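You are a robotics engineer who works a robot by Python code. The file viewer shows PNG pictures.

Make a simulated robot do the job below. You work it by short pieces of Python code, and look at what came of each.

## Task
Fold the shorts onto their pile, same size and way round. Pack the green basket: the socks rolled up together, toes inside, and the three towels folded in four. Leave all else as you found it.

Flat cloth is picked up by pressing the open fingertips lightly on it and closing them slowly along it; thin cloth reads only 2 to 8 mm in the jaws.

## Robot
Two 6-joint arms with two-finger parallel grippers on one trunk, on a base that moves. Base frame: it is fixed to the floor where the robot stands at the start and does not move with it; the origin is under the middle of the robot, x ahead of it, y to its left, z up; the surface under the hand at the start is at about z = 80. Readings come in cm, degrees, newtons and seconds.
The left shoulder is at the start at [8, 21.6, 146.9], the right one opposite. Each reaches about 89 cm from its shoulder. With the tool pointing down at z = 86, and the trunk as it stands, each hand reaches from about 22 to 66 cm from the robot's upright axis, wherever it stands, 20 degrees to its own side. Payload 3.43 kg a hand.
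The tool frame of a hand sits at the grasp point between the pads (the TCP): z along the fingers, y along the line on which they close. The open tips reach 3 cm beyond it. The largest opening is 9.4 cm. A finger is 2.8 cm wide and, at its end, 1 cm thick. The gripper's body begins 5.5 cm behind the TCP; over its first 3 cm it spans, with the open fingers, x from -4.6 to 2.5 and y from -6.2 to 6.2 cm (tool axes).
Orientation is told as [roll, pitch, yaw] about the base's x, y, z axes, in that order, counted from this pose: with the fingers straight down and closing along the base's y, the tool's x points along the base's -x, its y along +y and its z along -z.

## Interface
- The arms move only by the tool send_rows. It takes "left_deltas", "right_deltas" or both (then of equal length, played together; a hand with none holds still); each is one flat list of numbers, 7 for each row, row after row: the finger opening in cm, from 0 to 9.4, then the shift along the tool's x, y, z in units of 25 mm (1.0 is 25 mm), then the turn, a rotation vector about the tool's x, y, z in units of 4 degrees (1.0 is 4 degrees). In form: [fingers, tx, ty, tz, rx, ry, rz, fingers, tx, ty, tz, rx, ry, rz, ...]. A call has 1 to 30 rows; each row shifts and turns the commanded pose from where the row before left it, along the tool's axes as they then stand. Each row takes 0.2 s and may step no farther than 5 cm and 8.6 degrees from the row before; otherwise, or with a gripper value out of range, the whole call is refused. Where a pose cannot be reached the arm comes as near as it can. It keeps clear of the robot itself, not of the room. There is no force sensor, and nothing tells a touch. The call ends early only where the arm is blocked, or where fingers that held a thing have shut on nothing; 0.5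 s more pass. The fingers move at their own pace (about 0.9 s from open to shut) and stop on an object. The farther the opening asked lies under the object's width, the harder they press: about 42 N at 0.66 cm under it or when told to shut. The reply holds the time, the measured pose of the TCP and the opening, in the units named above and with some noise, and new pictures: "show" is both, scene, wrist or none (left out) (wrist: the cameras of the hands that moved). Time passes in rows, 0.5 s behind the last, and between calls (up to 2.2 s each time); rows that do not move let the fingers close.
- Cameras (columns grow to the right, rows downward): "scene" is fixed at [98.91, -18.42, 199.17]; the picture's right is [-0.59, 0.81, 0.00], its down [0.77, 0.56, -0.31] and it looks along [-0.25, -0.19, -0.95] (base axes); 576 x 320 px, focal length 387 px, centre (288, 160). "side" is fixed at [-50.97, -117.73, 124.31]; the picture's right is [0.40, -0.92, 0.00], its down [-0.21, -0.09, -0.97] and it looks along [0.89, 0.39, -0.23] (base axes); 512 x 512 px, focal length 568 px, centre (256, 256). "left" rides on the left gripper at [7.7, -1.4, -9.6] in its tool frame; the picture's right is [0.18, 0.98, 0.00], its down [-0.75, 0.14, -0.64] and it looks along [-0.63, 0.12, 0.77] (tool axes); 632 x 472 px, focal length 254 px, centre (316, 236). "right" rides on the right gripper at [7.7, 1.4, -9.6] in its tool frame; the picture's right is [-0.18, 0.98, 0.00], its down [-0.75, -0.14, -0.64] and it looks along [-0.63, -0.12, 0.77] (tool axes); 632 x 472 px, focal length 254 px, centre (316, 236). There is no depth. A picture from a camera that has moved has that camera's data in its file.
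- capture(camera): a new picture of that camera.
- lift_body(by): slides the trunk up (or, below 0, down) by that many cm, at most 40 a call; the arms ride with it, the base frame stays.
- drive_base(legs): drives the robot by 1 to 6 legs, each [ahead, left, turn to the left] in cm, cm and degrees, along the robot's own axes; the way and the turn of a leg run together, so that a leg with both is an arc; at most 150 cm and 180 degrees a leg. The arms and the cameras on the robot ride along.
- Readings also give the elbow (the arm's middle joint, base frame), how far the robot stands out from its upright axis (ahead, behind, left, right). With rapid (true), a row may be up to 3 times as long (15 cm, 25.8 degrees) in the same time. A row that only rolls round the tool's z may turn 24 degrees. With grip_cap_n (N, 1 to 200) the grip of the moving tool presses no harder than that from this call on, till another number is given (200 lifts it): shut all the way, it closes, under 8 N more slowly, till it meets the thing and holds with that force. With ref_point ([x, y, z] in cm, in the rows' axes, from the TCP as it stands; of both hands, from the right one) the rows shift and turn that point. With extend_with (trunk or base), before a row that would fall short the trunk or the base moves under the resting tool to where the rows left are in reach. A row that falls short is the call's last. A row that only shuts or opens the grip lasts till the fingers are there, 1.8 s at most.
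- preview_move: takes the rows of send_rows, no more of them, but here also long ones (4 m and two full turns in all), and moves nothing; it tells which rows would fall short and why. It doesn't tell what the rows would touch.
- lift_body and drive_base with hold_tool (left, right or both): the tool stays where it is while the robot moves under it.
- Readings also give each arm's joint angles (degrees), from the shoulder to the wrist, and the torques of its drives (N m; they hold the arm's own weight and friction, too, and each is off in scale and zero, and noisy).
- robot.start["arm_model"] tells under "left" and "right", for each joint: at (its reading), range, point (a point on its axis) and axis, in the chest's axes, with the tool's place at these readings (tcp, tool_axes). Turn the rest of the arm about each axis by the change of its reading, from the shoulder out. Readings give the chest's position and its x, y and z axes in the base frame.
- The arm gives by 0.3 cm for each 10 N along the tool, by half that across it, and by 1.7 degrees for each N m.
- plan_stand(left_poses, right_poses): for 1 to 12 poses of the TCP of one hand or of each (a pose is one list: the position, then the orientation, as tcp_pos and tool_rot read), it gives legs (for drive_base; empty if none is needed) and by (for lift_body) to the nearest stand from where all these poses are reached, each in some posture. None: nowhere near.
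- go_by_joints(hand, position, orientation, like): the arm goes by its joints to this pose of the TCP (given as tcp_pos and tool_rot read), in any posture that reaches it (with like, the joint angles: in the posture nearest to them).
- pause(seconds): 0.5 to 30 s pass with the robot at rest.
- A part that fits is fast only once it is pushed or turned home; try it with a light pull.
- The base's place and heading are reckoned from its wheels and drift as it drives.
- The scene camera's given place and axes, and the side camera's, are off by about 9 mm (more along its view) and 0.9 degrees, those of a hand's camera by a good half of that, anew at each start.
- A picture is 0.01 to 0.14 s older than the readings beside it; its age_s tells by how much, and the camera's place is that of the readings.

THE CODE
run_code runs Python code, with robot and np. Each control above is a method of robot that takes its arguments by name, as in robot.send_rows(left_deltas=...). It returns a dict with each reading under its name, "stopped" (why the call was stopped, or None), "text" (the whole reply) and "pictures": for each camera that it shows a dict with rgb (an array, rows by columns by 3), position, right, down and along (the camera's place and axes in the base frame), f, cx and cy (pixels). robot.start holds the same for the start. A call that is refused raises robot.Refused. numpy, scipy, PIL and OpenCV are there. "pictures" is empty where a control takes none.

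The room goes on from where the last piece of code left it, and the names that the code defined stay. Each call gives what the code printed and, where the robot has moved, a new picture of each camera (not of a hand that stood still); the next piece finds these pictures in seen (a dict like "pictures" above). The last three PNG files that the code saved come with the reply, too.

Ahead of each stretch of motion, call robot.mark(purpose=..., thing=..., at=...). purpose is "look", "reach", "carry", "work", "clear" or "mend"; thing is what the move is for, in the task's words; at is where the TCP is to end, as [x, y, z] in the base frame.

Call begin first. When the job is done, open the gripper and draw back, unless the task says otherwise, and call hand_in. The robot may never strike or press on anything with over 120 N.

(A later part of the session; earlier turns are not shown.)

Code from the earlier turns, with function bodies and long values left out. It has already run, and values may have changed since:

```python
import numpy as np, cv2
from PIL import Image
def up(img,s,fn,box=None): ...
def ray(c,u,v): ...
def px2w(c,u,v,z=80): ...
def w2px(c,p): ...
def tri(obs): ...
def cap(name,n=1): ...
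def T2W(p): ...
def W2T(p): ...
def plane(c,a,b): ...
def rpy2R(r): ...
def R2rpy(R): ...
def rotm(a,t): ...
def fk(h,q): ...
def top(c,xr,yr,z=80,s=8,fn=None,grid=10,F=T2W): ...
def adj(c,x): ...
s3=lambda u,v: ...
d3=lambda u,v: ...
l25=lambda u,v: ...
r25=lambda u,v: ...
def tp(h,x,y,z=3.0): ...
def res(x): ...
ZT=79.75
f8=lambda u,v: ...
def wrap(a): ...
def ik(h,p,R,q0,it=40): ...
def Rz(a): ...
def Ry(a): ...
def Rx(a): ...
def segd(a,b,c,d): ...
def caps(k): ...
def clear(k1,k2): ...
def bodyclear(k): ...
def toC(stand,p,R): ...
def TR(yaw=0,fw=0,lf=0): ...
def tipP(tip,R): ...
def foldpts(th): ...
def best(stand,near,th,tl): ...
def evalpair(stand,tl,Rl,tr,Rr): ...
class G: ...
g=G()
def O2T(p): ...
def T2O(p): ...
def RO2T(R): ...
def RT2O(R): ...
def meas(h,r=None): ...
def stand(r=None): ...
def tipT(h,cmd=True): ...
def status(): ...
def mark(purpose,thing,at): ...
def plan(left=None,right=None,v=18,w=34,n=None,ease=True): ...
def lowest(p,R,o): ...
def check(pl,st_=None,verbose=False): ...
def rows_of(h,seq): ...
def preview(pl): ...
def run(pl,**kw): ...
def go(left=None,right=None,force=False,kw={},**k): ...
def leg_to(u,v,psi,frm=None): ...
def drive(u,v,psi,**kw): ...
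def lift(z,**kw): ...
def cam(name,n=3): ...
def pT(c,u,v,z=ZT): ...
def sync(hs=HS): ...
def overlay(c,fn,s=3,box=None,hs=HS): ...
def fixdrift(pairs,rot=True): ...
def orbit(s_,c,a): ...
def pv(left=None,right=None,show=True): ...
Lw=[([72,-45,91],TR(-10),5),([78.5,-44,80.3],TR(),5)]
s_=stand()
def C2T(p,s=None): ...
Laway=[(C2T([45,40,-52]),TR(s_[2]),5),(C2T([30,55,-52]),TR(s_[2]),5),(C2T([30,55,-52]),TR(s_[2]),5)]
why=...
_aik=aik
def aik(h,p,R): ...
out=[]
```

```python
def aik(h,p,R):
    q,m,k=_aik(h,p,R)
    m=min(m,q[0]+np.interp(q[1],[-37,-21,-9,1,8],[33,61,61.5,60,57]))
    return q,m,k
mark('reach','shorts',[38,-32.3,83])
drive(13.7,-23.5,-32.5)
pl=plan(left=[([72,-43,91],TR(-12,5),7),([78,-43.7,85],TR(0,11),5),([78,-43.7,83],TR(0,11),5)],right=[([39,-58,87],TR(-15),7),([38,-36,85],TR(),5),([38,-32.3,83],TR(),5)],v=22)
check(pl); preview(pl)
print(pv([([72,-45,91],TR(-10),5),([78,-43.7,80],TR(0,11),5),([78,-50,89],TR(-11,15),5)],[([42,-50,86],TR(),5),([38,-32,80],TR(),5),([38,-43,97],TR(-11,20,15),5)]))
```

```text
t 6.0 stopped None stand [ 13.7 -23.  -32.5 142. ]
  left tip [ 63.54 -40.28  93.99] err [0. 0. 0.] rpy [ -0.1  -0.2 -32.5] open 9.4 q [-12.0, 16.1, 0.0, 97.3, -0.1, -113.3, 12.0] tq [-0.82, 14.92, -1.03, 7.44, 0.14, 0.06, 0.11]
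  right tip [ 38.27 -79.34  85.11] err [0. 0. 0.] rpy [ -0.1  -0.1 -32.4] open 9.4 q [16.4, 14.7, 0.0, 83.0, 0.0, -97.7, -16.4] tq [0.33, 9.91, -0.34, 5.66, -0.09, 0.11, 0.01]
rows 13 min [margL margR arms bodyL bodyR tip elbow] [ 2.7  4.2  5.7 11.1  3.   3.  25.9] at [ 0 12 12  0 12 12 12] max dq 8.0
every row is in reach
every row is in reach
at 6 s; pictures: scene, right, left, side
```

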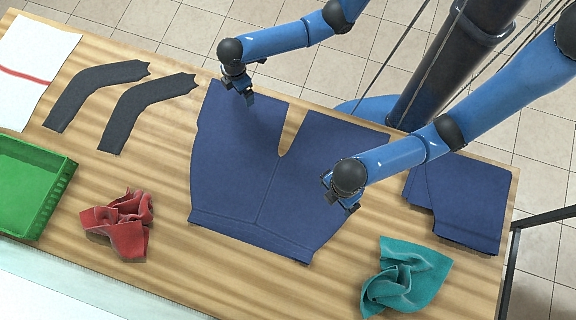

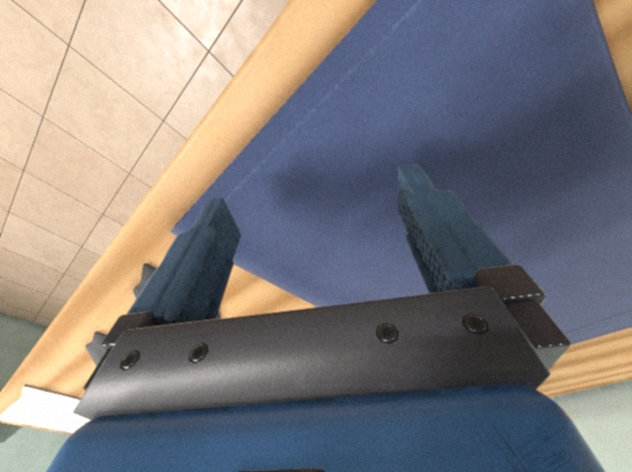

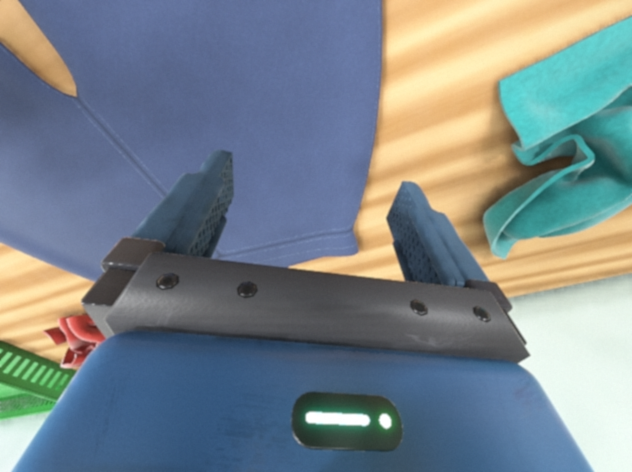

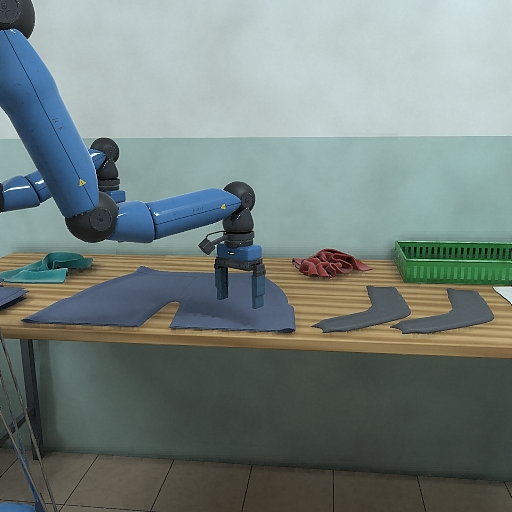

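```python
L2=cam('left'); R2=cam('right')
print('C',pT(L2,77,96,80.3),'t1',pT(L2,499,81,80.1),'E',pT(R2,171,231,80.4))
run(pl); status()
L3=cam('left'); R3=cam('right')
def tipmarks(im,h,xr,yr,s):
    p,R=tipT(h,False); o=g.r[h+'_opening']
    for sy in(-1,1):
        q=[p+R@[sx*1.4,sy*(o/2+t),0] for sx,t in((-1,0),(1,0),(1,1),(-1,1))]
        q=np.array([[(yr[1]-a[1])*s,(xr[1]-a[0])*s] for a in q])
        cv2.polylines(im,[np.int32(np.round(q*16))],True,(255,60,60),1,cv2.LINE_AA,4)
def htop(h,c=None,z=80.3,rad=12,s=26,ctr=None):
    c=c or cam(h); p=np.round(tipT(h,False)[0] if ctr is None else ctr); xr=(p[0]-rad,p[0]+rad); yr=(p[1]-rad,p[1]+rad)
    im=top(c,xr,yr,z=z,s=s,grid=2 if rad<=13 else 5); tipmarks(im,h,xr,yr,s); return im
def save(fn,*ims):
    H=max(i.shape[0] for i in ims); Image.fromarray(np.hstack([np.pad(i,((0,H-i.shape[0]),(0,4),(0,0))) for i in ims])).save(fn)
save('a.png',htop('left',L3),htop('right',R3))
```

```text
C [ 53.09786782 -60.52434067  80.3       ] t1 [ 66.77191291 -23.68875116  80.1       ] E [ 34.1716481  -92.01054305  80.4       ]
t 9.5 stopped None stand [ 13.6 -23.4 -32.5 142. ]
  left tip [ 78.   -43.86  82.97] err [-0.   -0.16 -0.03] rpy [  0.2 -11.1   0.1] open 4.99 q [-7.2, 33.1, 0.0, 49.7, -7.5, -74.5, 41.3] tq [-0.73, 19.34, -1.24, 7.92, -0.01, 0.12, 0.09]
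  right tip [ 38.02 -32.44  82.98] err [ 0.02 -0.14 -0.02] rpy [ 0.2 -0.2 -0.1] open 5.0 q [-57.1, -5.7, 0.0, 103.9, 0.1, -98.0, 24.7] tq [-0.05, 5.49, -0.1, 5.45, 0.01, -0.06, 0.02]
at 10 s; pictures: scene, right, left, side, a.png
```

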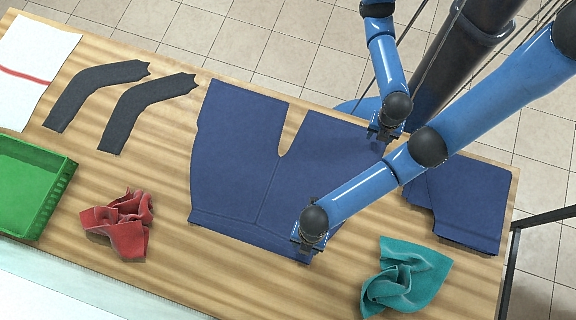

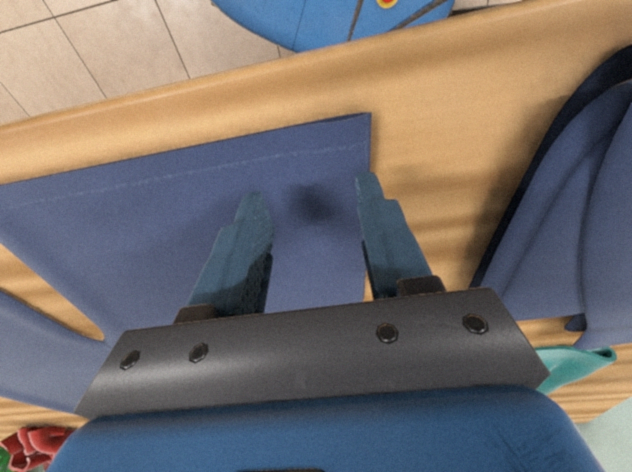

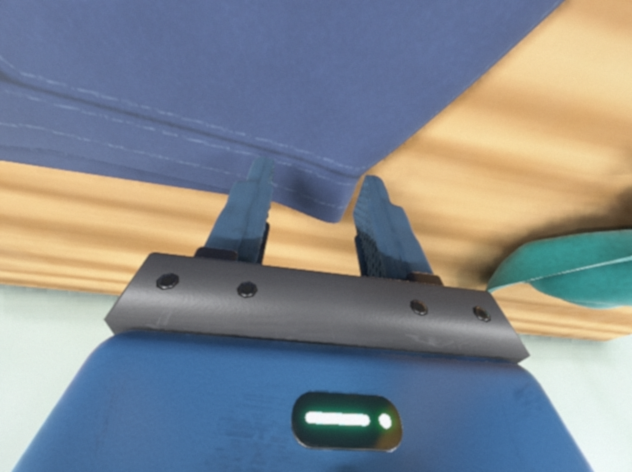

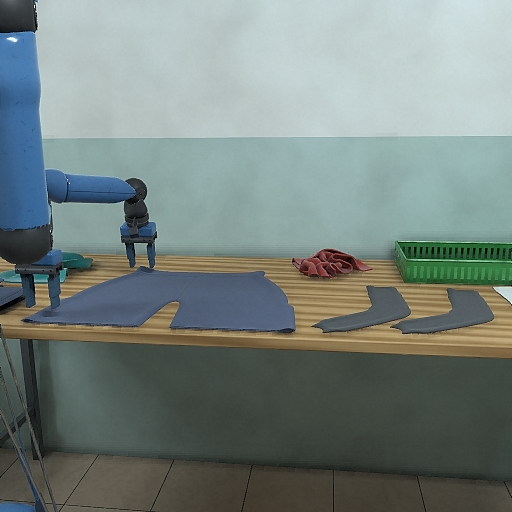

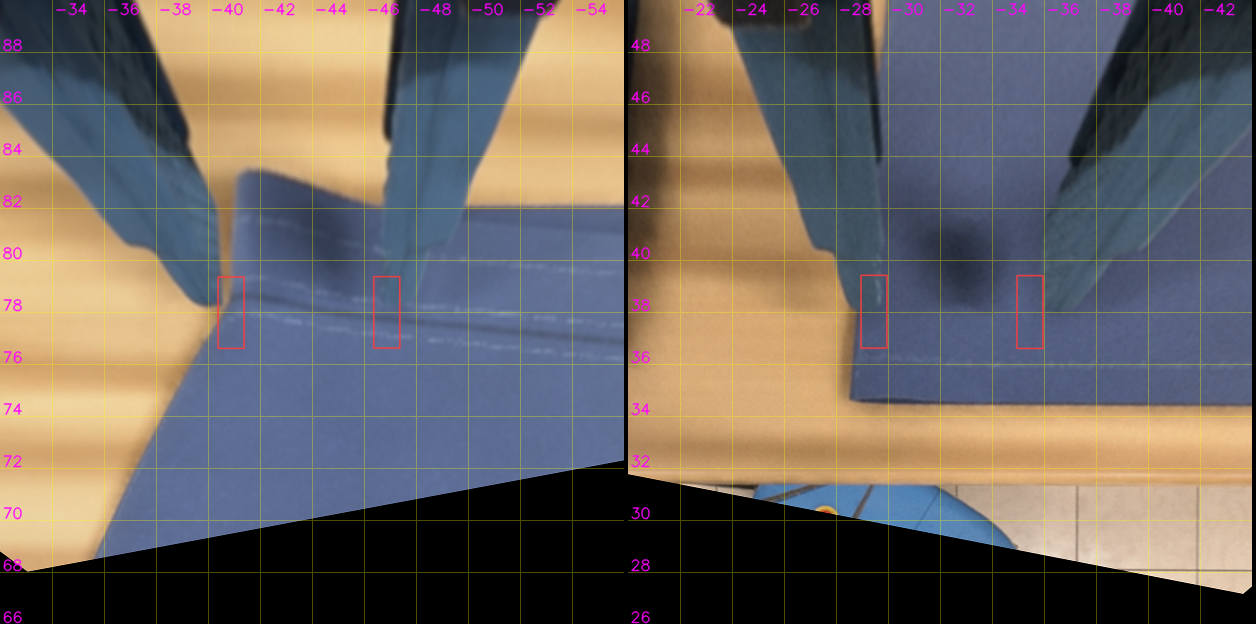

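```python
go(left=[([78,-43.6,80.25],None,5)],right=[([38,-31.8,80.0],None,5)],n=5); status()
```

```text
rows 5 min [margL margR arms bodyL bodyR tip elbow] [10.7  2.7  5.6 18.2  2.9  0.2 25.9] at [4 4 0 0 0 4 0] max dq 3.0
t 10.8 stopped None stand [ 13.5 -23.3 -32.5 142. ]
  left tip [ 78.   -43.76  80.56] err [ 0.   -0.16  0.31] rpy [  0.1 -11.2   0.2] open 4.98 q [-7.0, 35.3, 0.0, 41.1, -7.8, -68.1, 42.1] tq [-1.52, 17.19, -0.6, 5.9, 0.22, 0.26, 0.09]
  right tip [ 38.04 -31.97  80.26] err [ 0.04 -0.17  0.26] rpy [-0.  -0.4 -0.2] open 5.03 q [-57.9, -5.1, 0.0, 98.4, -0.1, -93.0, 25.5] tq [-1.16, 4.48, -0.31, 3.95, 0.46, 0.12, 0.04]
at 11 s; pictures: scene, right, left, side
```

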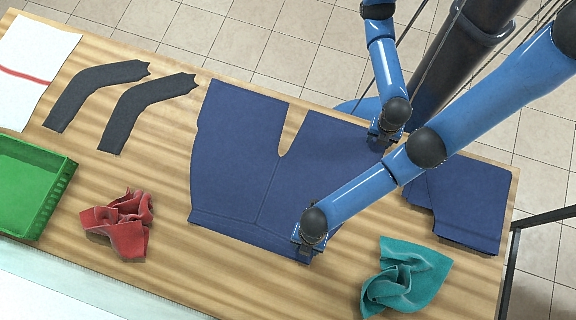

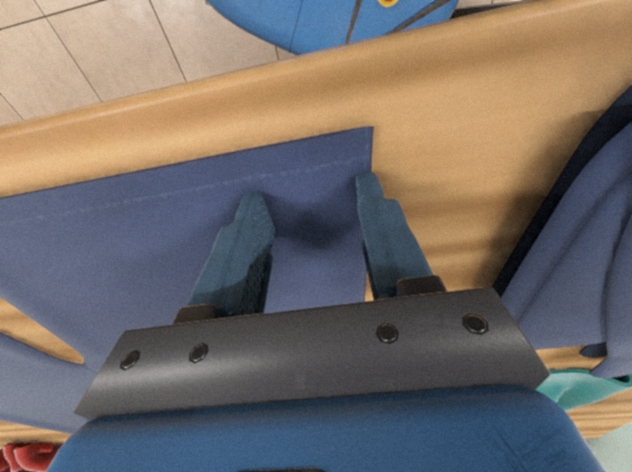

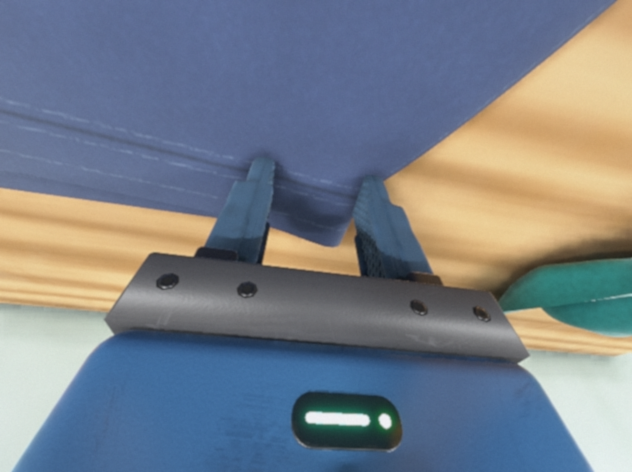

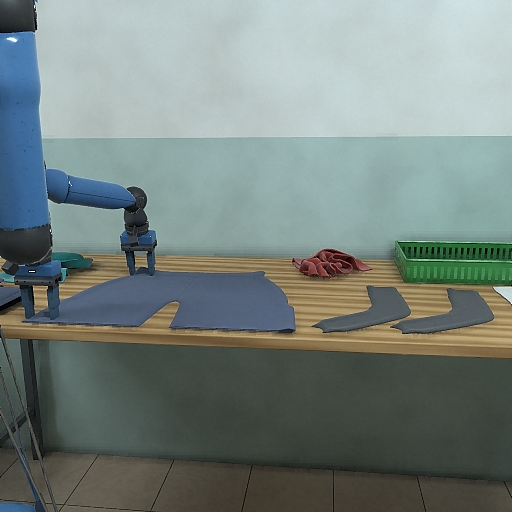

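```python
def pinch(shifts,step=0.6,hold=2,dz={}):
    """close slowly; shifts: hand -> shift of the tip centre (table frame) over the closing"""
    N=int(np.ceil(max(g.grip[h] for h in shifts)/step)); pl={}
    for h,sh in shifts.items():
        p,R=tipT(h); o=g.grip[h]; sh=np.array(sh,float)
        pl[h]=[(p+sh*(i+1)/N,R,o*(1-(i+1)/N)) for i in range(N)]+[(p+sh,R,0)]*hold
    return pl
def cat(*pls):
    return {h:sum([p[h] for p in pls],[]) for h in pls[0]}
run(pinch({'left':[0,-1.6,0],'right':[0,-1.8,0]})); status()
```

```text
t 13.0 stopped None stand [ 13.5 -23.2 -32.5 142. ]
  left tip [ 77.99 -45.24  80.57] err [-0.01 -0.04  0.32] rpy [  0.2 -11.   -0. ] open 0.7 q [-8.3, 38.9, 0.0, 34.6, -8.0, -65.6, 43.6] tq [-1.97, 18.5, -0.73, 5.99, 0.2, 0.57, 0.17]
  right tip [ 38.14 -33.53  80.3 ] err [0.14 0.07 0.3 ] rpy [ 0.2 -0.3  0.2] open 0.56 q [-55.0, -6.1, 0.0, 99.5, 0.2, -93.0, 22.3] tq [0.8, 1.91, -0.21, 3.22, -0.25, -0.7, 0.01]
at 13 s; pictures: scene, right, left, side
```

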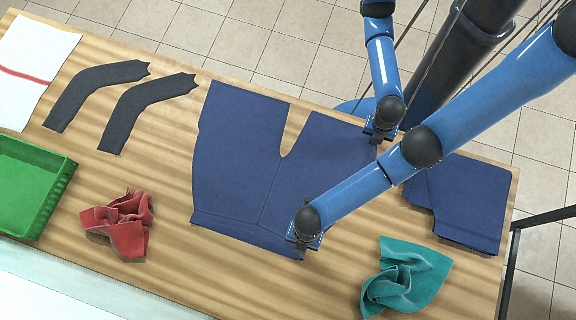

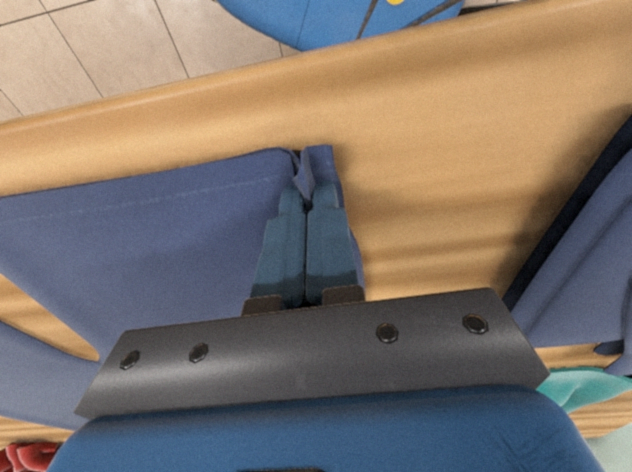

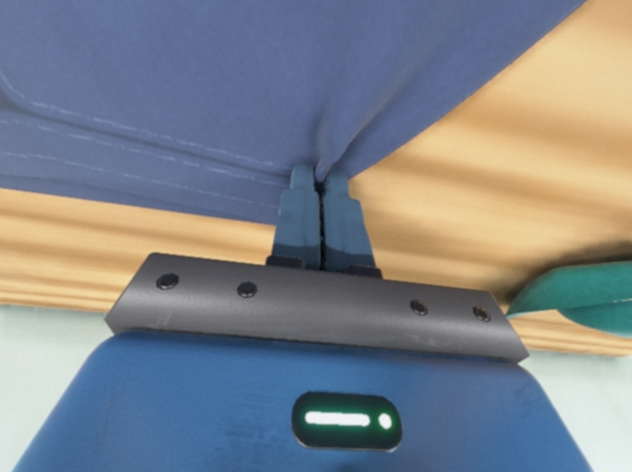

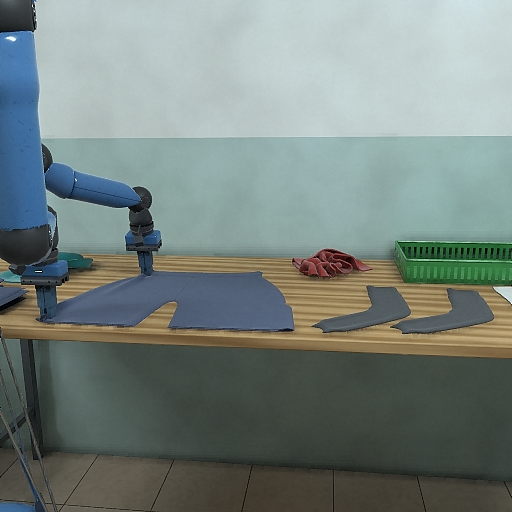

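```python
S2=cam('scene'); print('crotch',pT(S2,283,157,80.3))
mark('work','shorts',[38,-43,100])
pl=plan(left=[([78,-46.6,84.5],TR(-4,13),0),([78,-50.5,90],TR(-11,15),0)],right=[([38,-35.8,88],TR(-4,8,6),0),([38,-42.5,97.5],TR(-11,20,15),0)],v=14)
check(pl); preview(pl); run(pl); status()
top(cam('scene'),(25,95),(-100,-15),z=80.3,s=12,fn='t1.png',grid=5);
```

```text
crotch [ 52.91393072 -59.83105586  80.3       ]
rows 10 min [margL margR arms bodyL bodyR tip elbow] [ 6.9  6.7  8.3 18.7  2.4  0.7 25.9] at [0 0 1 5 9 0 0] max dq 6.0
every row is in reach
t 15.4 stopped None stand [ 13.7 -23.4 -32.5 142. ]
  left tip [ 78.01 -50.68  90.02] err [ 0.01 -0.18  0.02] rpy [  3.1 -14.3 -11.3] open 0.66 q [-13.3, 39.2, 0.0, 51.2, -10.8, -80.4, 35.8] tq [0.12, 21.66, -1.2, 8.05, -0.3, 0.44, 0.12]
  right tip [ 38.07 -42.71  97.46] err [ 0.07 -0.21 -0.04] rpy [ 19.2 -16.6 -13.8] open 0.32 q [-24.9, -18.7, 0.0, 137.8, 17.6, -100.1, 9.4] tq [0.15, 2.08, -0.18, 5.53, 0.33, 0.22, 0.02]
at 16 s; pictures: scene, right, left, side, t1.png
```

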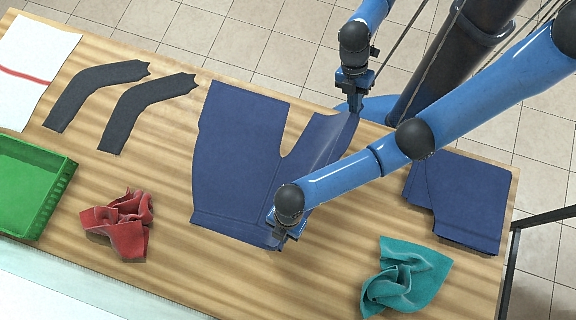

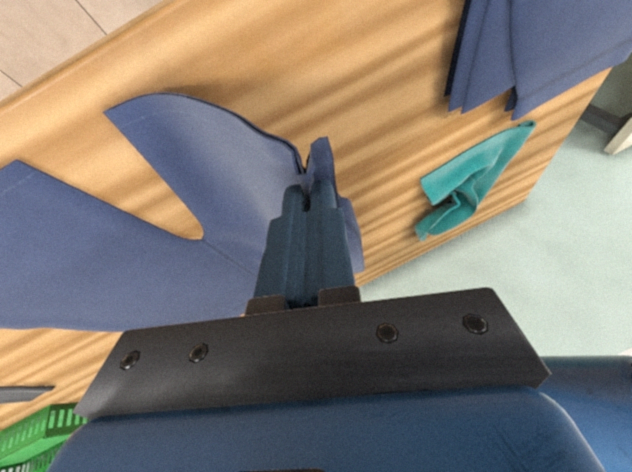

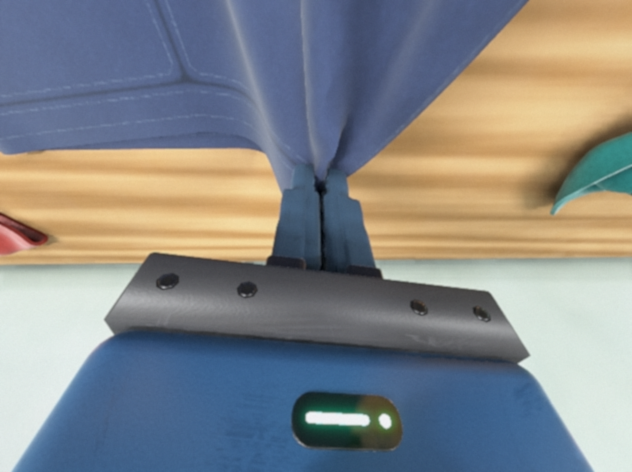

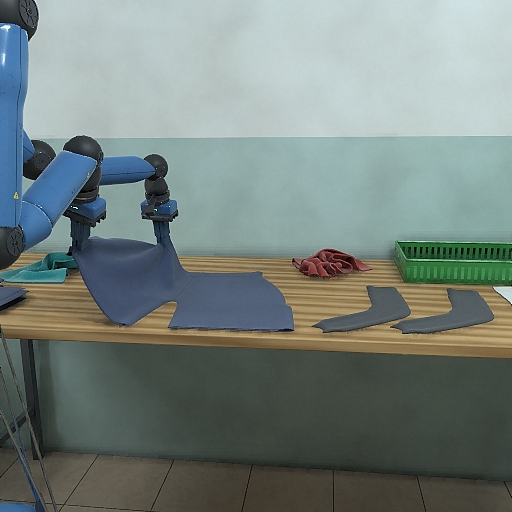

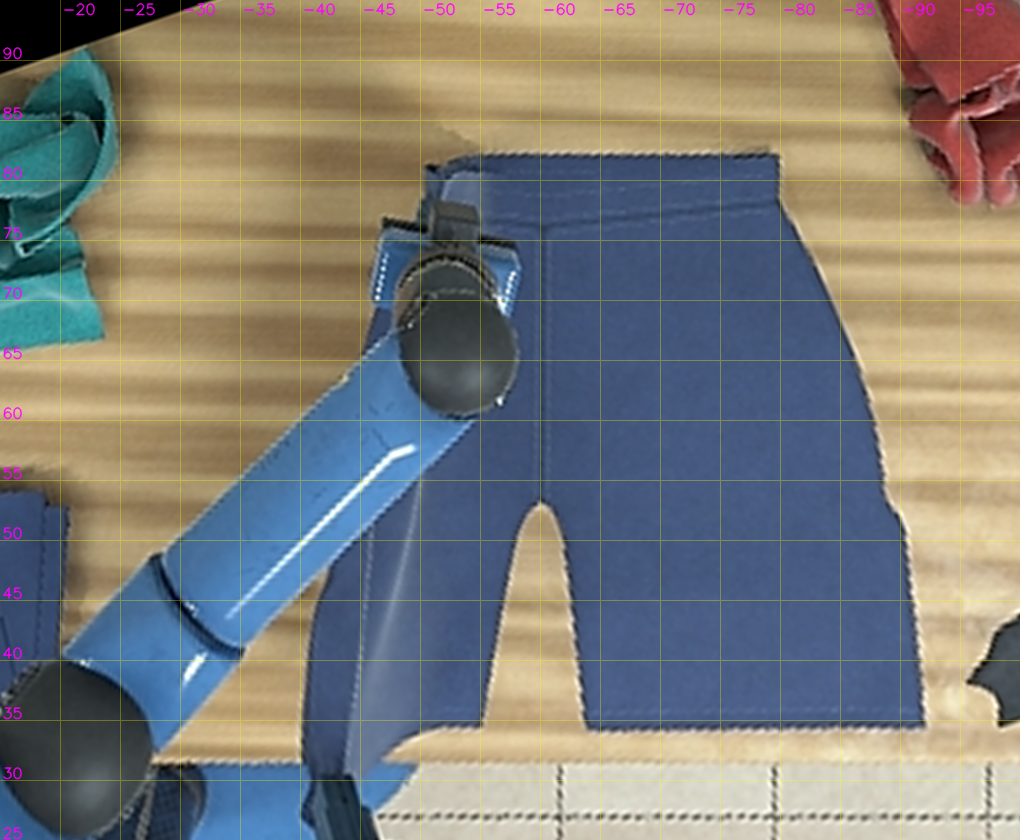

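```python
def ride(pairs):
    """pairs: (hand tip now, wanted); rigid fit -> stand"""
    A=np.array([p[0][:2] for p in pairs]);B=np.array([p[1][:2] for p in pairs]); a,b=A.mean(0),B.mean(0);A0,B0=A-a,B-b
    th=np.degrees(np.arctan2((A0[:,0]*B0[:,1]-A0[:,1]*B0[:,0]).sum(),(A0*B0).sum())); M=Rz(th)[:2,:2]; s_=stand()
    c=M@(np.array(s_[:2])-a)+b; return (c[0],c[1],s_[2]+th,s_[3])
B=ride([(tipT('right')[0],np.array([39.5,-77.3])),(tipT('left')[0],np.array([79.5,-69.6]))]); print(np.round(B,1))
for fw,lf in ((15,15),(20,15),(25,15),(25,0)):
    print(fw,lf,np.round(evalpair(B,[78,-74.3,ZT+1.5],TR(0,fw,lf),[38,-85.5,ZT+1.5],TR(0,0,25))[:4],1),np.round(evalpair(B,[78,-79,ZT+4],TR(0,fw,lf),[38,-91,ZT+4],TR(0,0,25))[:4],1))
drive(*B[:3])
top(cam('scene'),(25,95),(-100,-15),z=80.3,s=12,fn='t1.png',grid=5);
```

```text
[  9.7 -68.8 -10.3 142. ]
15 15 [-13.2  21.2  23.    1.4] [-17.7  11.8  23.5   0.9]
20 15 [-8.  21.2 21.7  1.4] [-12.4  11.8  22.1   0.9]
25 15 [-3.6 21.2 20.3  1.4] [-8.  11.8 20.7  0.9]
25 0 [11.3 21.2 20.5  1.4] [ 8.7 11.8 21.9  0.9]
t 19.3 stopped None stand [  9.5 -69.1 -10.1 142. ]
  left tip [ 79.43 -69.7   89.95] err [0. 0. 0.] rpy [  3.2 -14.7  11.1] open 0.67 q [-13.4, 39.0, 0.0, 51.4, -11.1, -80.2, 36.0] tq [-0.22, 22.6, -0.67, 7.97, -0.27, 0.43, 0.09]
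  right tip [ 39.47 -77.57  97.44] err [0. 0. 0.] rpy [ 19.3 -16.6   8.5] open 0.32 q [-24.9, -18.6, 0.0, 137.8, 17.6, -100.1, 9.5] tq [0.52, 1.81, -0.12, 5.57, 0.41, 0.29, -0.07]
at 20 s; pictures: scene, right, left, side, t1.png
```

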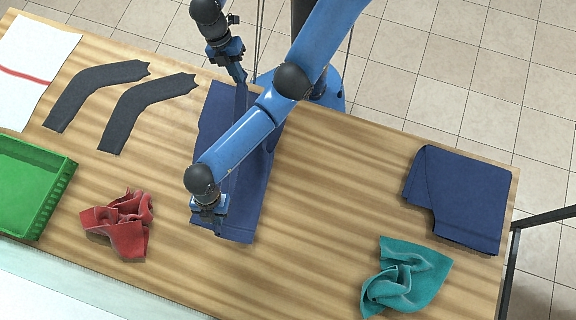

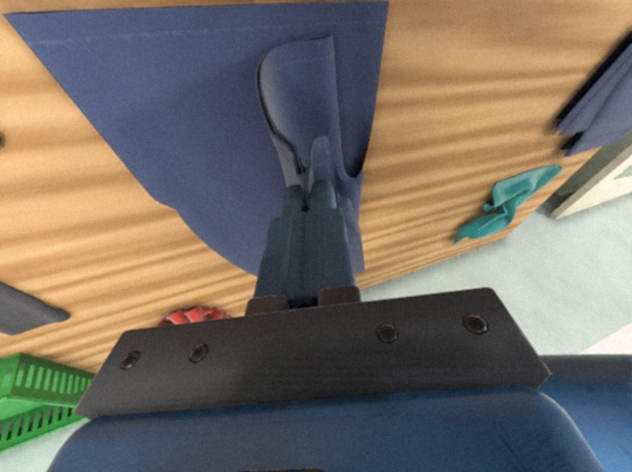

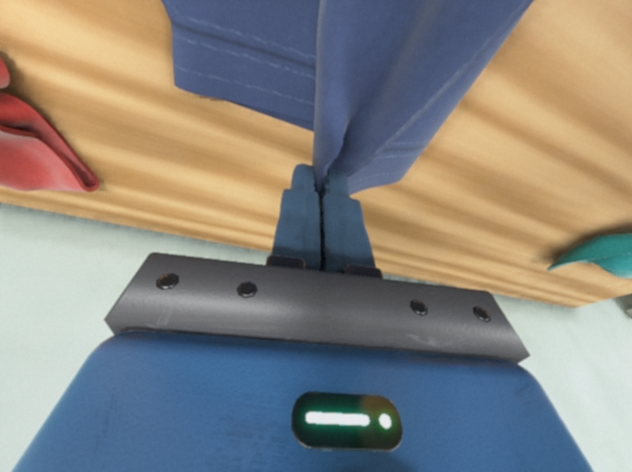

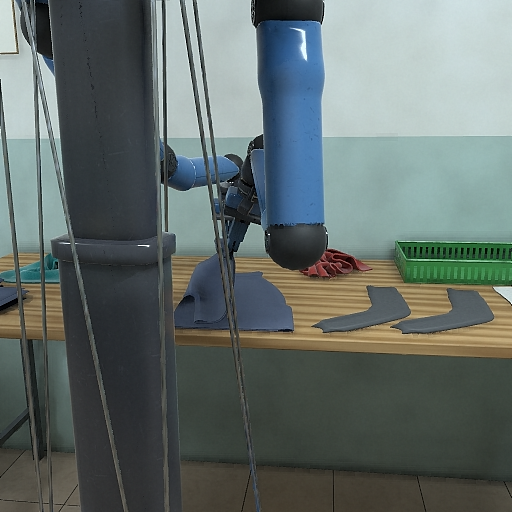

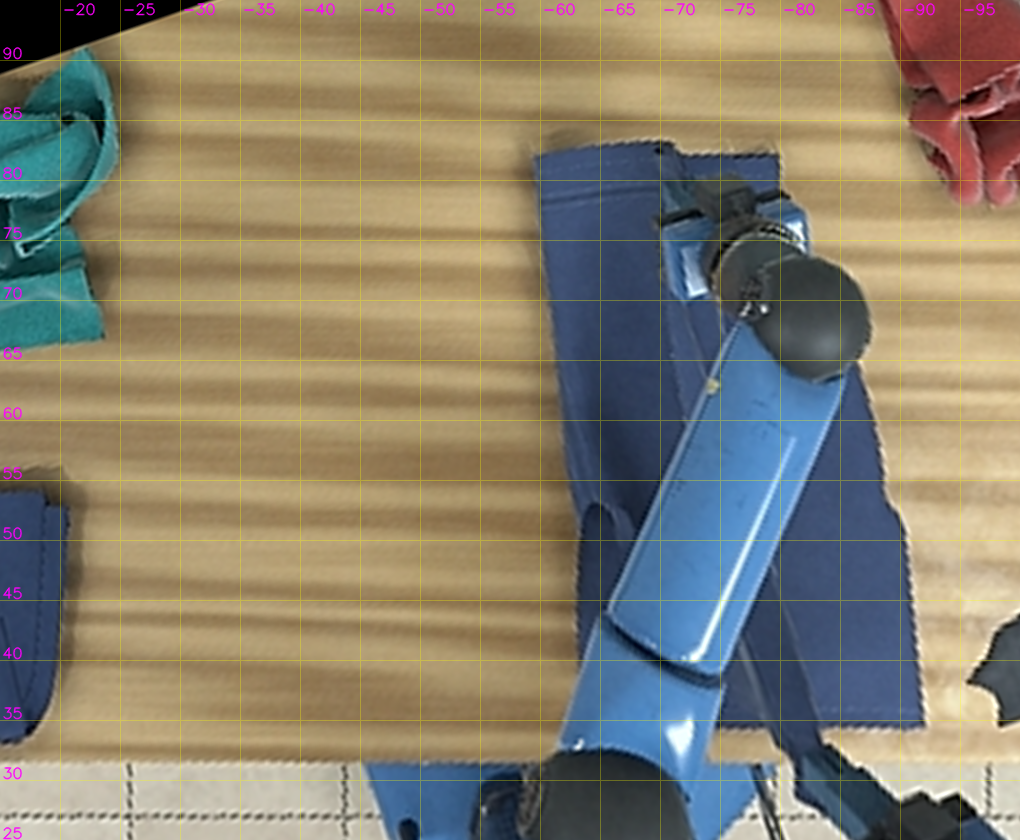

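```python
S3=cam('scene',4);L4=cam('left');R4=cam('right')
save('a.png',htop('left',L4,ctr=[78,-74],rad=14,s=24),htop('right',R4,ctr=[44,-78],rad=18,s=19))
up(cam('side')['rgb'],6,'b.png',(150,190,320,350))
print('notch',pT(R4,178,209,80.3),'G',pT(L4,175,85,80.8), pT(S3,188.5,221,80.8),'E',pT(S3,213,79,80.4))
```

```text
notch [ 53.30330942 -88.33515524  80.3       ] G [ 81.71607168 -79.85607445  80.8       ] [ 81.90365082 -80.0991775   80.8       ] E [ 34.26929052 -91.93563891  80.4       ]
at 20 s; pictures: a.png, b.png
```

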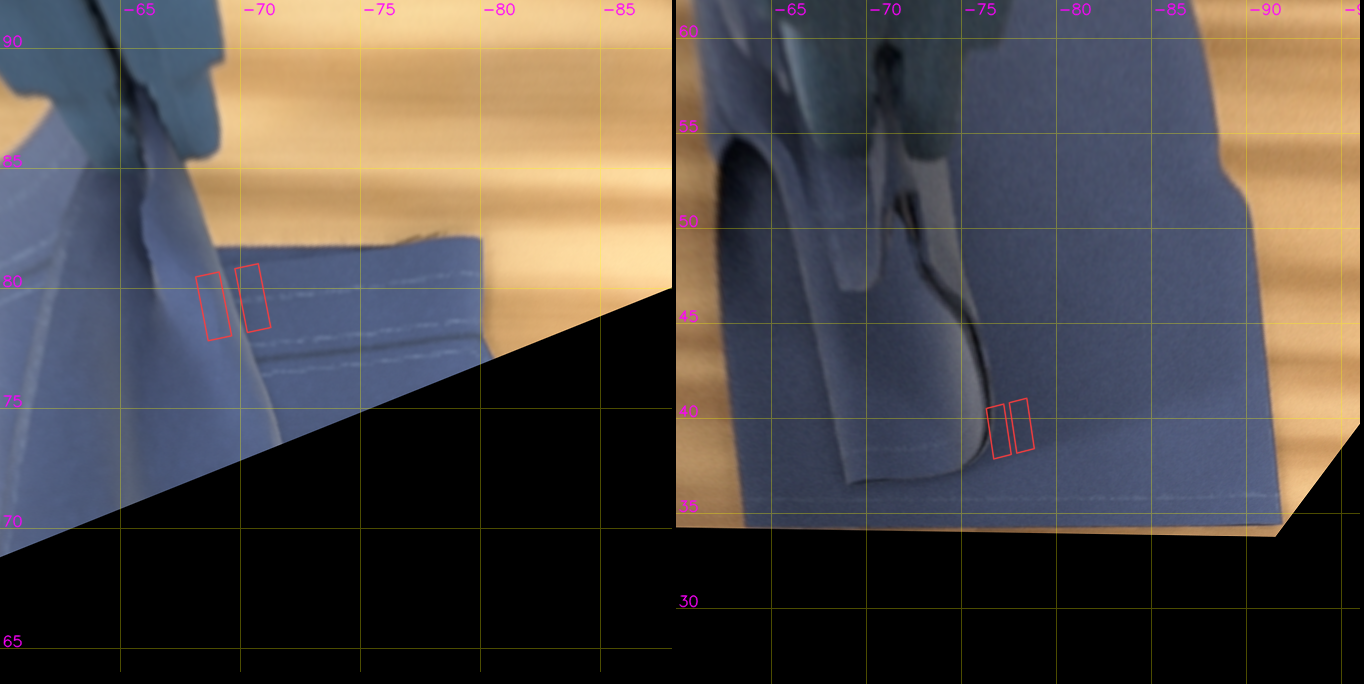

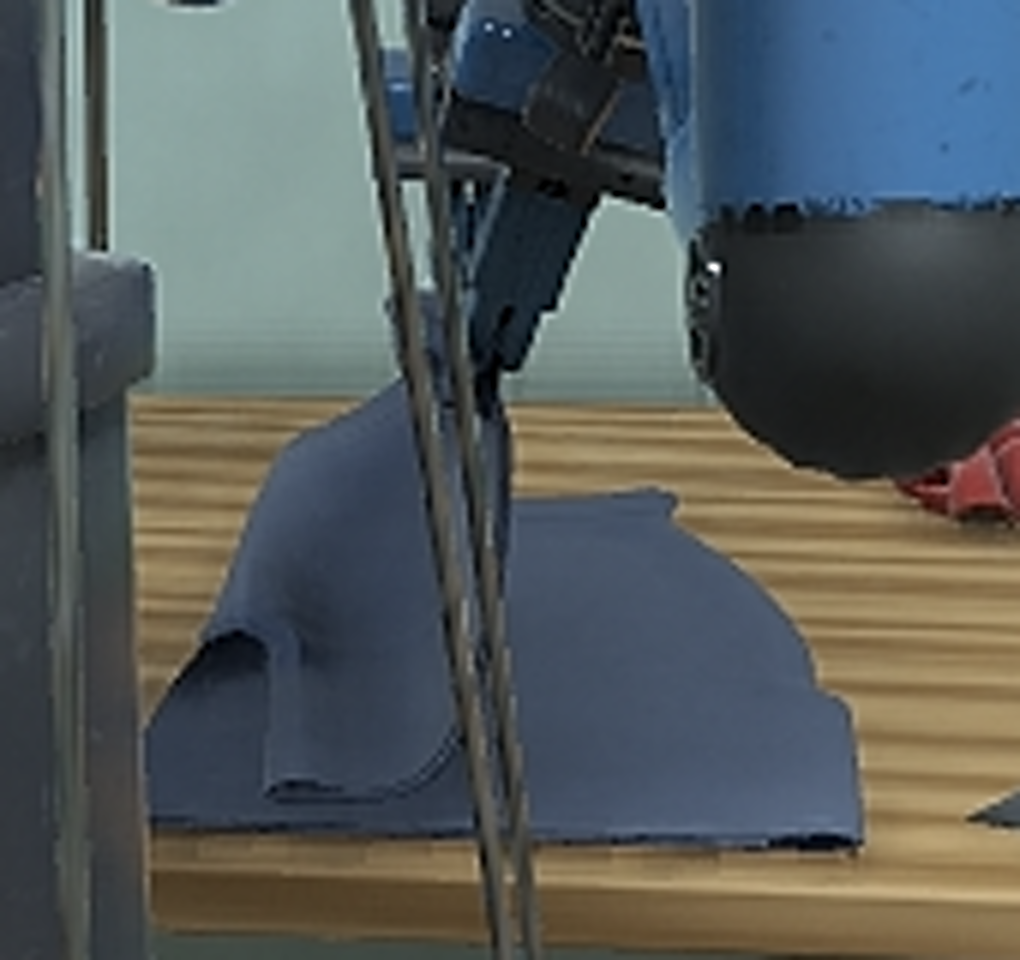

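```python
mark('work','shorts',[38,-85.5,84])
pl=plan(left=[([78.5,-70,88.5],TR(5,20,0),0),([78.2,-71,86.5],TR(0,23,2),0)],right=[([37.8,-75.5,94.5],TR(4,16,15),0),([37.5,-78,88.5],TR(0,8,20),0)],v=12)
check(pl); preview(pl); run(pl); status()
L4=cam('left');R4=cam('right')
save('a.png',htop('left',L4,ctr=[78,-74],rad=14,s=24),htop('right',R4,ctr=[44,-78],rad=18,s=19))
up(cam('side')['rgb'],6,'b.png',(150,190,320,350))
```

```text
rows 7 min [margL margR arms bodyL bodyR tip elbow] [22.9  9.2  9.5 15.3  2.1  6.2 26.9] at [0 0 2 4 1 6 0] max dq 8.0
every row is in reach
t 22.4 stopped None stand [  9.5 -68.9 -10.1 142. ]
  left tip [ 78.12 -70.9   86.55] err [-0.08  0.1   0.05] rpy [  1.9 -23.   -0.4] open 0.66 q [-15.1, 29.7, 0.0, 59.4, -12.0, -69.2, 27.5] tq [-0.6, 20.21, -0.98, 8.52, -0.29, 0.66, 0.15]
  right tip [ 37.53 -77.92  88.57] err [0.03 0.08 0.07] rpy [20.3 -7.9 -1.5] open 0.32 q [-25.2, -22.3, 0.0, 124.9, 17.2, -89.2, 17.0] tq [-0.53, 0.9, -0.23, 5.57, 0.31, -0.22, 0.06]
at 23 s; pictures: scene, right, left, side, a.png, b.png
```

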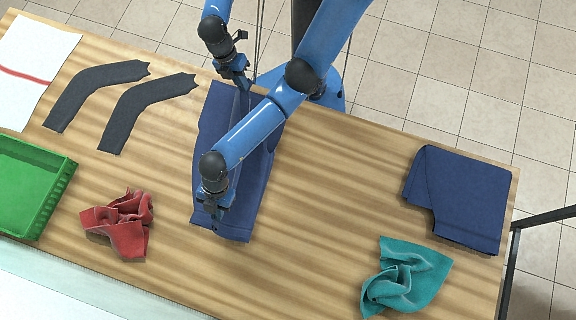

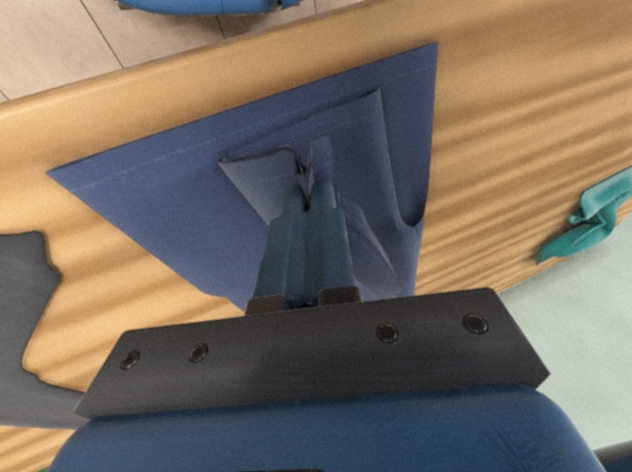

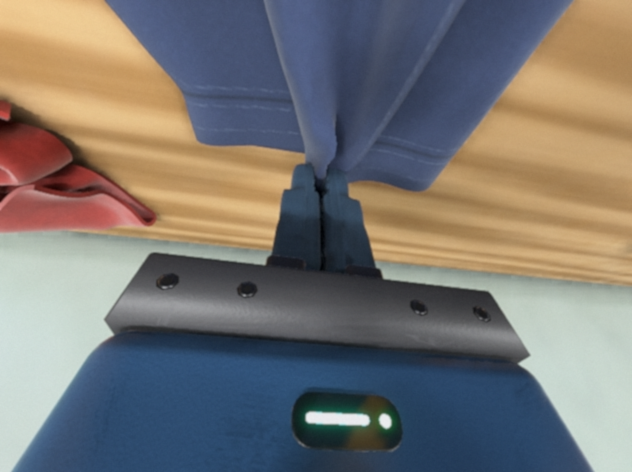

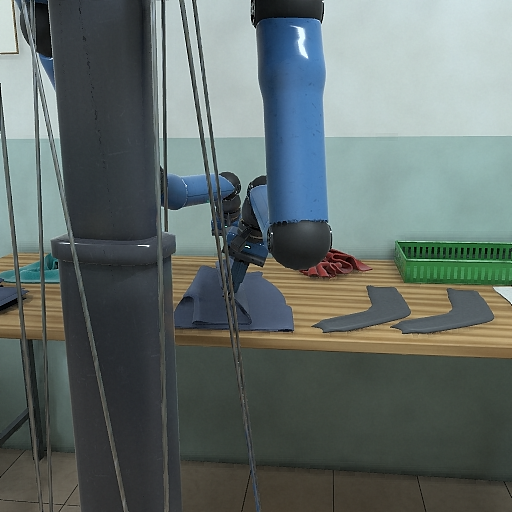

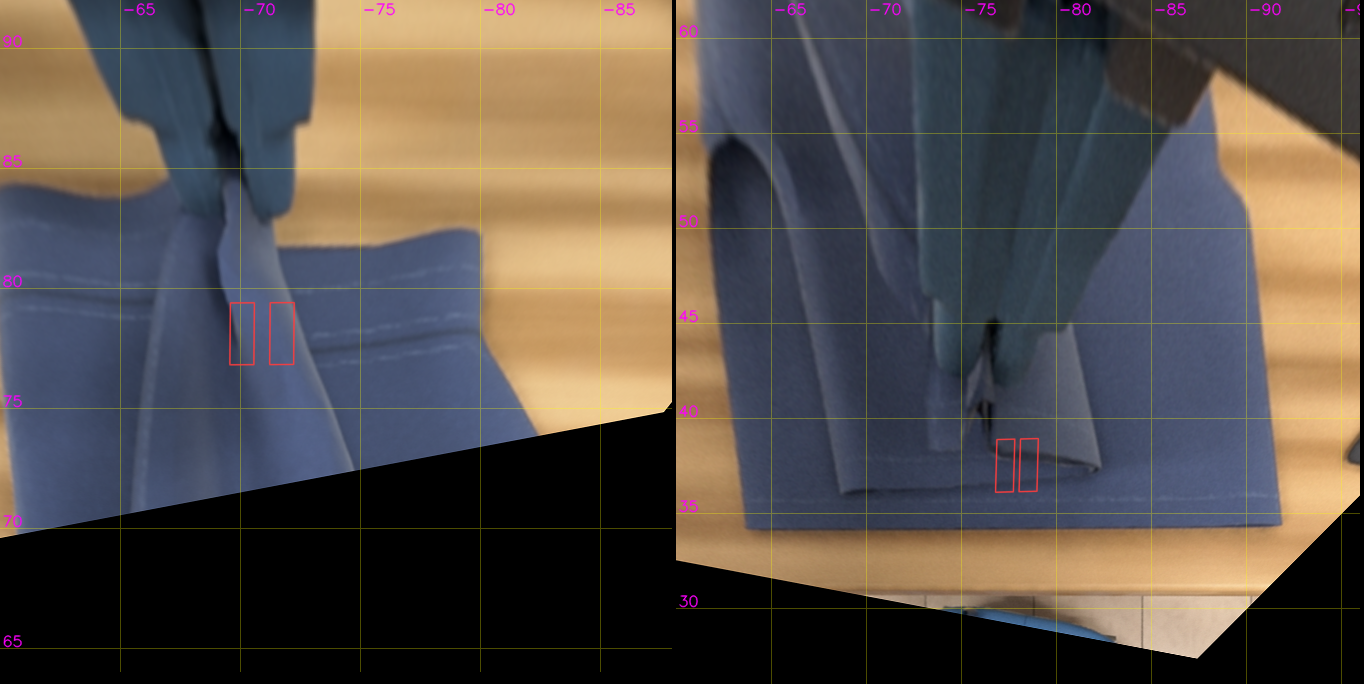

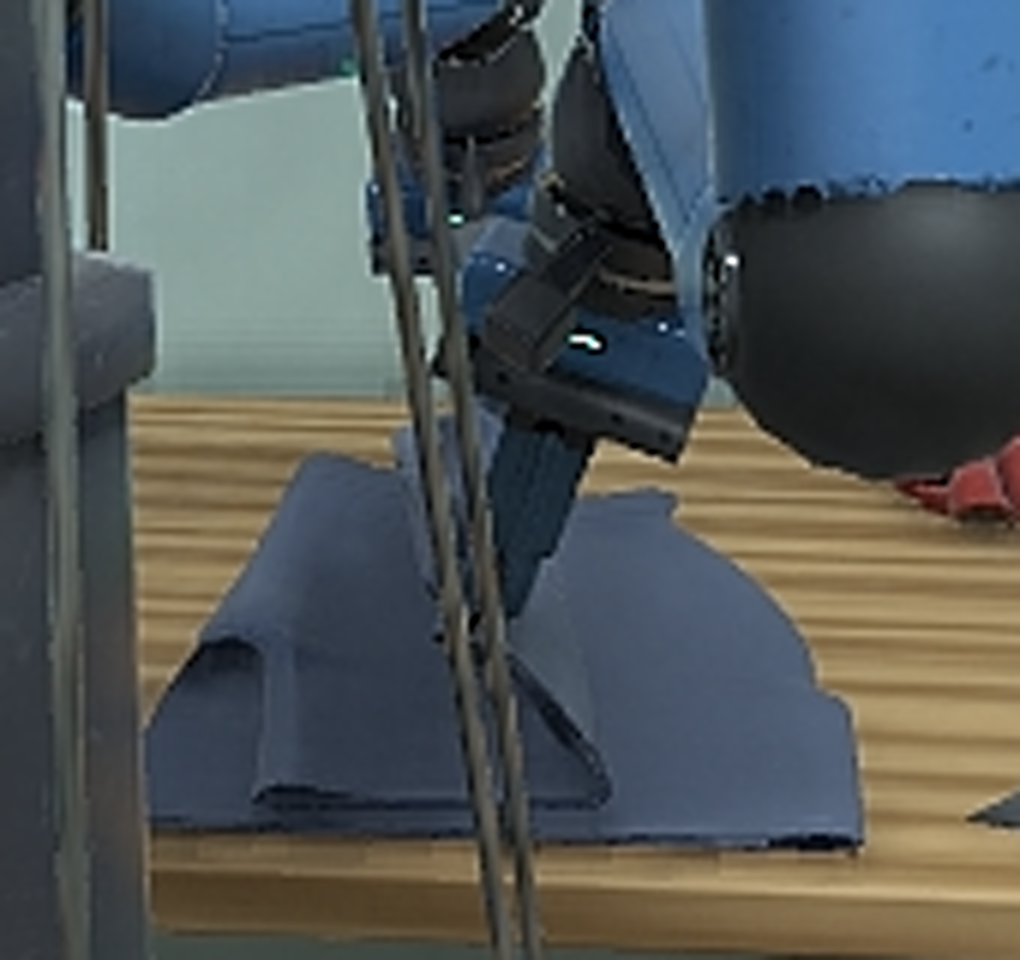

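```python
s_=stand()
for Ft,FR in (([78,-64,92],TR(0,12,0)),([78,-61,93],TR(0,5,-15)),([78,-66,91],TR(0,5,-10))):
  for Nt in ([37.5,-67,104],[37.5,-65,104],[37.5,-63,102.5]):
    for fw,lf in ((10,45),(0,55),(15,55),(20,35)):
        e=evalpair(s_,Ft,FR,Nt,TR(0,fw,lf)); 
        if min(e[:3])>1: print(Ft,Nt,fw,lf,np.round(e[:4],1),e[5].round(0))
```

```text
[78, -64, 92] [37.5, -67, 104] 10 45 [26.6  7.6  8.3  2.4] [-32. -17.   0. 139.  37. -92.  33.]
[78, -64, 92] [37.5, -67, 104] 0 55 [26.6 15.1  8.5  3.1] [-23. -14.   0. 132.  54. -96.  30.]
[78, -64, 92] [37.5, -67, 104] 15 55 [26.6  9.8  8.6  2.1] [-26. -23.   0. 137.  47. -80.  22.]
[78, -64, 92] [37.5, -67, 104] 20 35 [26.6  3.   6.9  1.2] [-45. -19.   0. 144.  16. -88.  40.]
[78, -64, 92] [37.5, -65, 104] 10 45 [26.6  8.7  6.3  2.3] [-36. -15.   0. 138.  34. -90.  37.]
[78, -64, 92] [37.5, -65, 104] 0 55 [26.6 15.8  7.   3.2] [-27. -13.   0. 131.  52. -93.  32.]
[78, -64, 92] [37.5, -65, 104] 15 55 [26.6 10.5  7.1  2.2] [-32. -22.   0. 136.  44. -76.  26.]
[78, -64, 92] [37.5, -65, 104] 20 35 [26.6  4.6  5.1  0.9] [-49. -16.   0. 142.  14. -88.  43.]
[78, -64, 92] [37.5, -63, 102.5] 10 45 [26.6 12.   4.7  2.2] [-41. -15.   0. 135.  32. -85.  38.]
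[78, -64, 92] [37.5, -63, 102.5] 0 55 [26.6 18.9  5.6  3.3] [-31. -13.   0. 128.  50. -89.  32.]
[78, -64, 92] [37.5, -63, 102.5] 15 55 [26.6 13.8  6.6  2.3] [-37. -21.   0. 133.  41. -71.  28.]
[78, -64, 92] [37.5, -63, 102.5] 20 35 [26.6  8.1  3.6  0.6] [-53. -16.   0. 139.  11. -84.  46.]
[78, -61, 93] [37.5, -67, 104] 10 45 [22.3  7.6 11.8  2.4] [-32. -17.   0. 139.  37. -92.  33.]
[78, -61, 93] [37.5, -67, 104] 0 55 [22.3 15.1 12.5  3.1] [-23. -14.   0. 132.  54. -96.  30.]
[78, -61, 93] [37.5, -67, 104] 15 55 [22.3  9.8 12.6  2.1] [-26. -23.   0. 137.  47. -80.  22.]
[78, -61, 93] [37.5, -67, 104] 20 35 [22.3  3.  10.5  1.2] [-45. -19.   0. 144.  16. -88.  40.]
[78, -61, 93] [37.5, -65, 104] 10 45 [22.3  8.7  9.9  2.3] [-36. -15.   0. 138.  34. -90.  37.]
[78, -61, 93] [37.5, -65, 104] 0 55 [22.3 15.8 10.9  3.2] [-27. -13.   0. 131.  52. -93.  32.]
[78, -61, 93] [37.5, -65, 104] 15 55 [22.3 10.5 11.   2.2] [-32. -22.   0. 136.  44. -76.  26.]
[78, -61, 93] [37.5, -65, 104] 20 35 [22.3  4.6  8.7  0.9] [-49. -16.   0. 142.  14. -88.  43.]
[78, -61, 93] [37.5, -63, 102.5] 10 45 [22.3 12.   8.3  2.2] [-41. -15.   0. 135.  32. -85.  38.]
[78, -61, 93] [37.5, -63, 102.5] 0 55 [22.3 18.9  9.7  3.3] [-31. -13.   0. 128.  50. -89.  32.]
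[78, -61, 93] [37.5, -63, 102.5] 15 55 [22.3 13.8 10.3  2.3] [-37. -21.   0. 133.  41. -71.  28.]
[78, -61, 93] [37.5, -63, 102.5] 20 35 [22.3  8.1  7.3  0.6] [-53. -16.   0. 139.  11. -84.  46.]
[78, -66, 91] [37.5, -67, 104] 10 45 [27.2  7.6  9.6  2.4] [-32. -17.   0. 139.  37. -92.  33.]
[78, -66, 91] [37.5, -67, 104] 0 55 [27.2 15.1 10.7  3.1] [-23. -14.   0. 132.  54. -96.  30.]
[78, -66, 91] [37.5, -67, 104] 15 55 [27.2  9.8 10.9  2.1] [-26. -23.   0. 137.  47. -80.  22.]
[78, -66, 91] [37.5, -67, 104] 20 35 [27.2  3.   8.5  1.2] [-45. -19.   0. 144.  16. -88.  40.]
[78, -66, 91] [37.5, -65, 104] 10 45 [27.2  8.7  7.7  2.3] [-36. -15.   0. 138.  34. -90.  37.]
[78, -66, 91] [37.5, -65, 104] 0 55 [27.2 15.8  8.9  3.2] [-27. -13.   0. 131.  52. -93.  32.]
[78, -66, 91] [37.5, -65, 104] 15 55 [27.2 10.5  9.5  2.2] [-32. -22.   0. 136.  44. -76.  26.]
[78, -66, 91] [37.5, -65, 104] 20 35 [27.2  4.6  6.8  0.9] [-49. -16.   0. 142.  14. -88.  43.]
[78, -66, 91] [37.5, -63, 102.5] 10 45 [27.2 12.   6.4  2.2] [-41. -15.   0. 135.  32. -85.  38.]
[78, -66, 91] [37.5, -63, 102.5] 0 55 [27.2 18.9  7.2  3.3] [-31. -13.   0. 128.  50. -89.  32.]
[78, -66, 91] [37.5, -63, 102.5] 15 55 [27.2 13.8  8.6  2.3] [-37. -21.   0. 133.  41. -71.  28.]
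[78, -66, 91] [37.5, -63, 102.5] 20 35 [27.2  8.1  5.6  0.6] [-53. -16.   0. 139.  11. -84.  46.]
at 23 s; pictures: none, as the robot has not moved
```

```python
mark('mend','shorts',[37.5,-67,106])
pl=plan(left=[([78,-68,90],TR(0,14,-6),0),([78,-63.5,92.5],TR(0,8,-12),0)],right=[([37.5,-72,97],TR(0,8,36),0),([37.5,-64.5,104],TR(0,8,48),0)],v=14)
check(pl); preview(pl); run(pl); status()
L4=cam('left');R4=cam('right')
save('a.png',top(cam('scene'),(25,95),(-100,-45),z=80.3,s=12,grid=5),htop('right',R4,ctr=[44,-70],rad=18,s=19))
up(cam('side')['rgb'],6,'b.png',(150,190,320,350))
```

```text
rows 9 min [margL margR arms bodyL bodyR tip elbow] [25.2 10.4  8.4 15.6  2.5  6.6 26.3] at [8 8 8 0 3 0 8] max dq 4.0
every row is in reach
t 25.3 stopped None stand [  9.5 -68.9 -10.1 142. ]
  left tip [ 77.93 -63.36  92.6 ] err [-0.07  0.14  0.1 ] rpy [-12.1  -7.9   0.8] open 0.66 q [0.2, 32.3, 0.0, 68.0, 10.5, -90.3, 10.9] tq [-0.14, 21.55, -0.65, 7.79, 0.11, 0.74, 0.12]
  right tip [ 37.49 -64.32 104.02] err [-0.01  0.18  0.02] rpy [48.3 -7.2 -3.3] open 0.32 q [-35.3, -15.1, 0.0, 136.7, 38.0, -88.8, 36.0] tq [-0.65, 1.99, -0.21, 6.01, 1.15, 0.5, -0.04]
at 28 s; pictures: scene, right, left, side, a.png, b.png
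```

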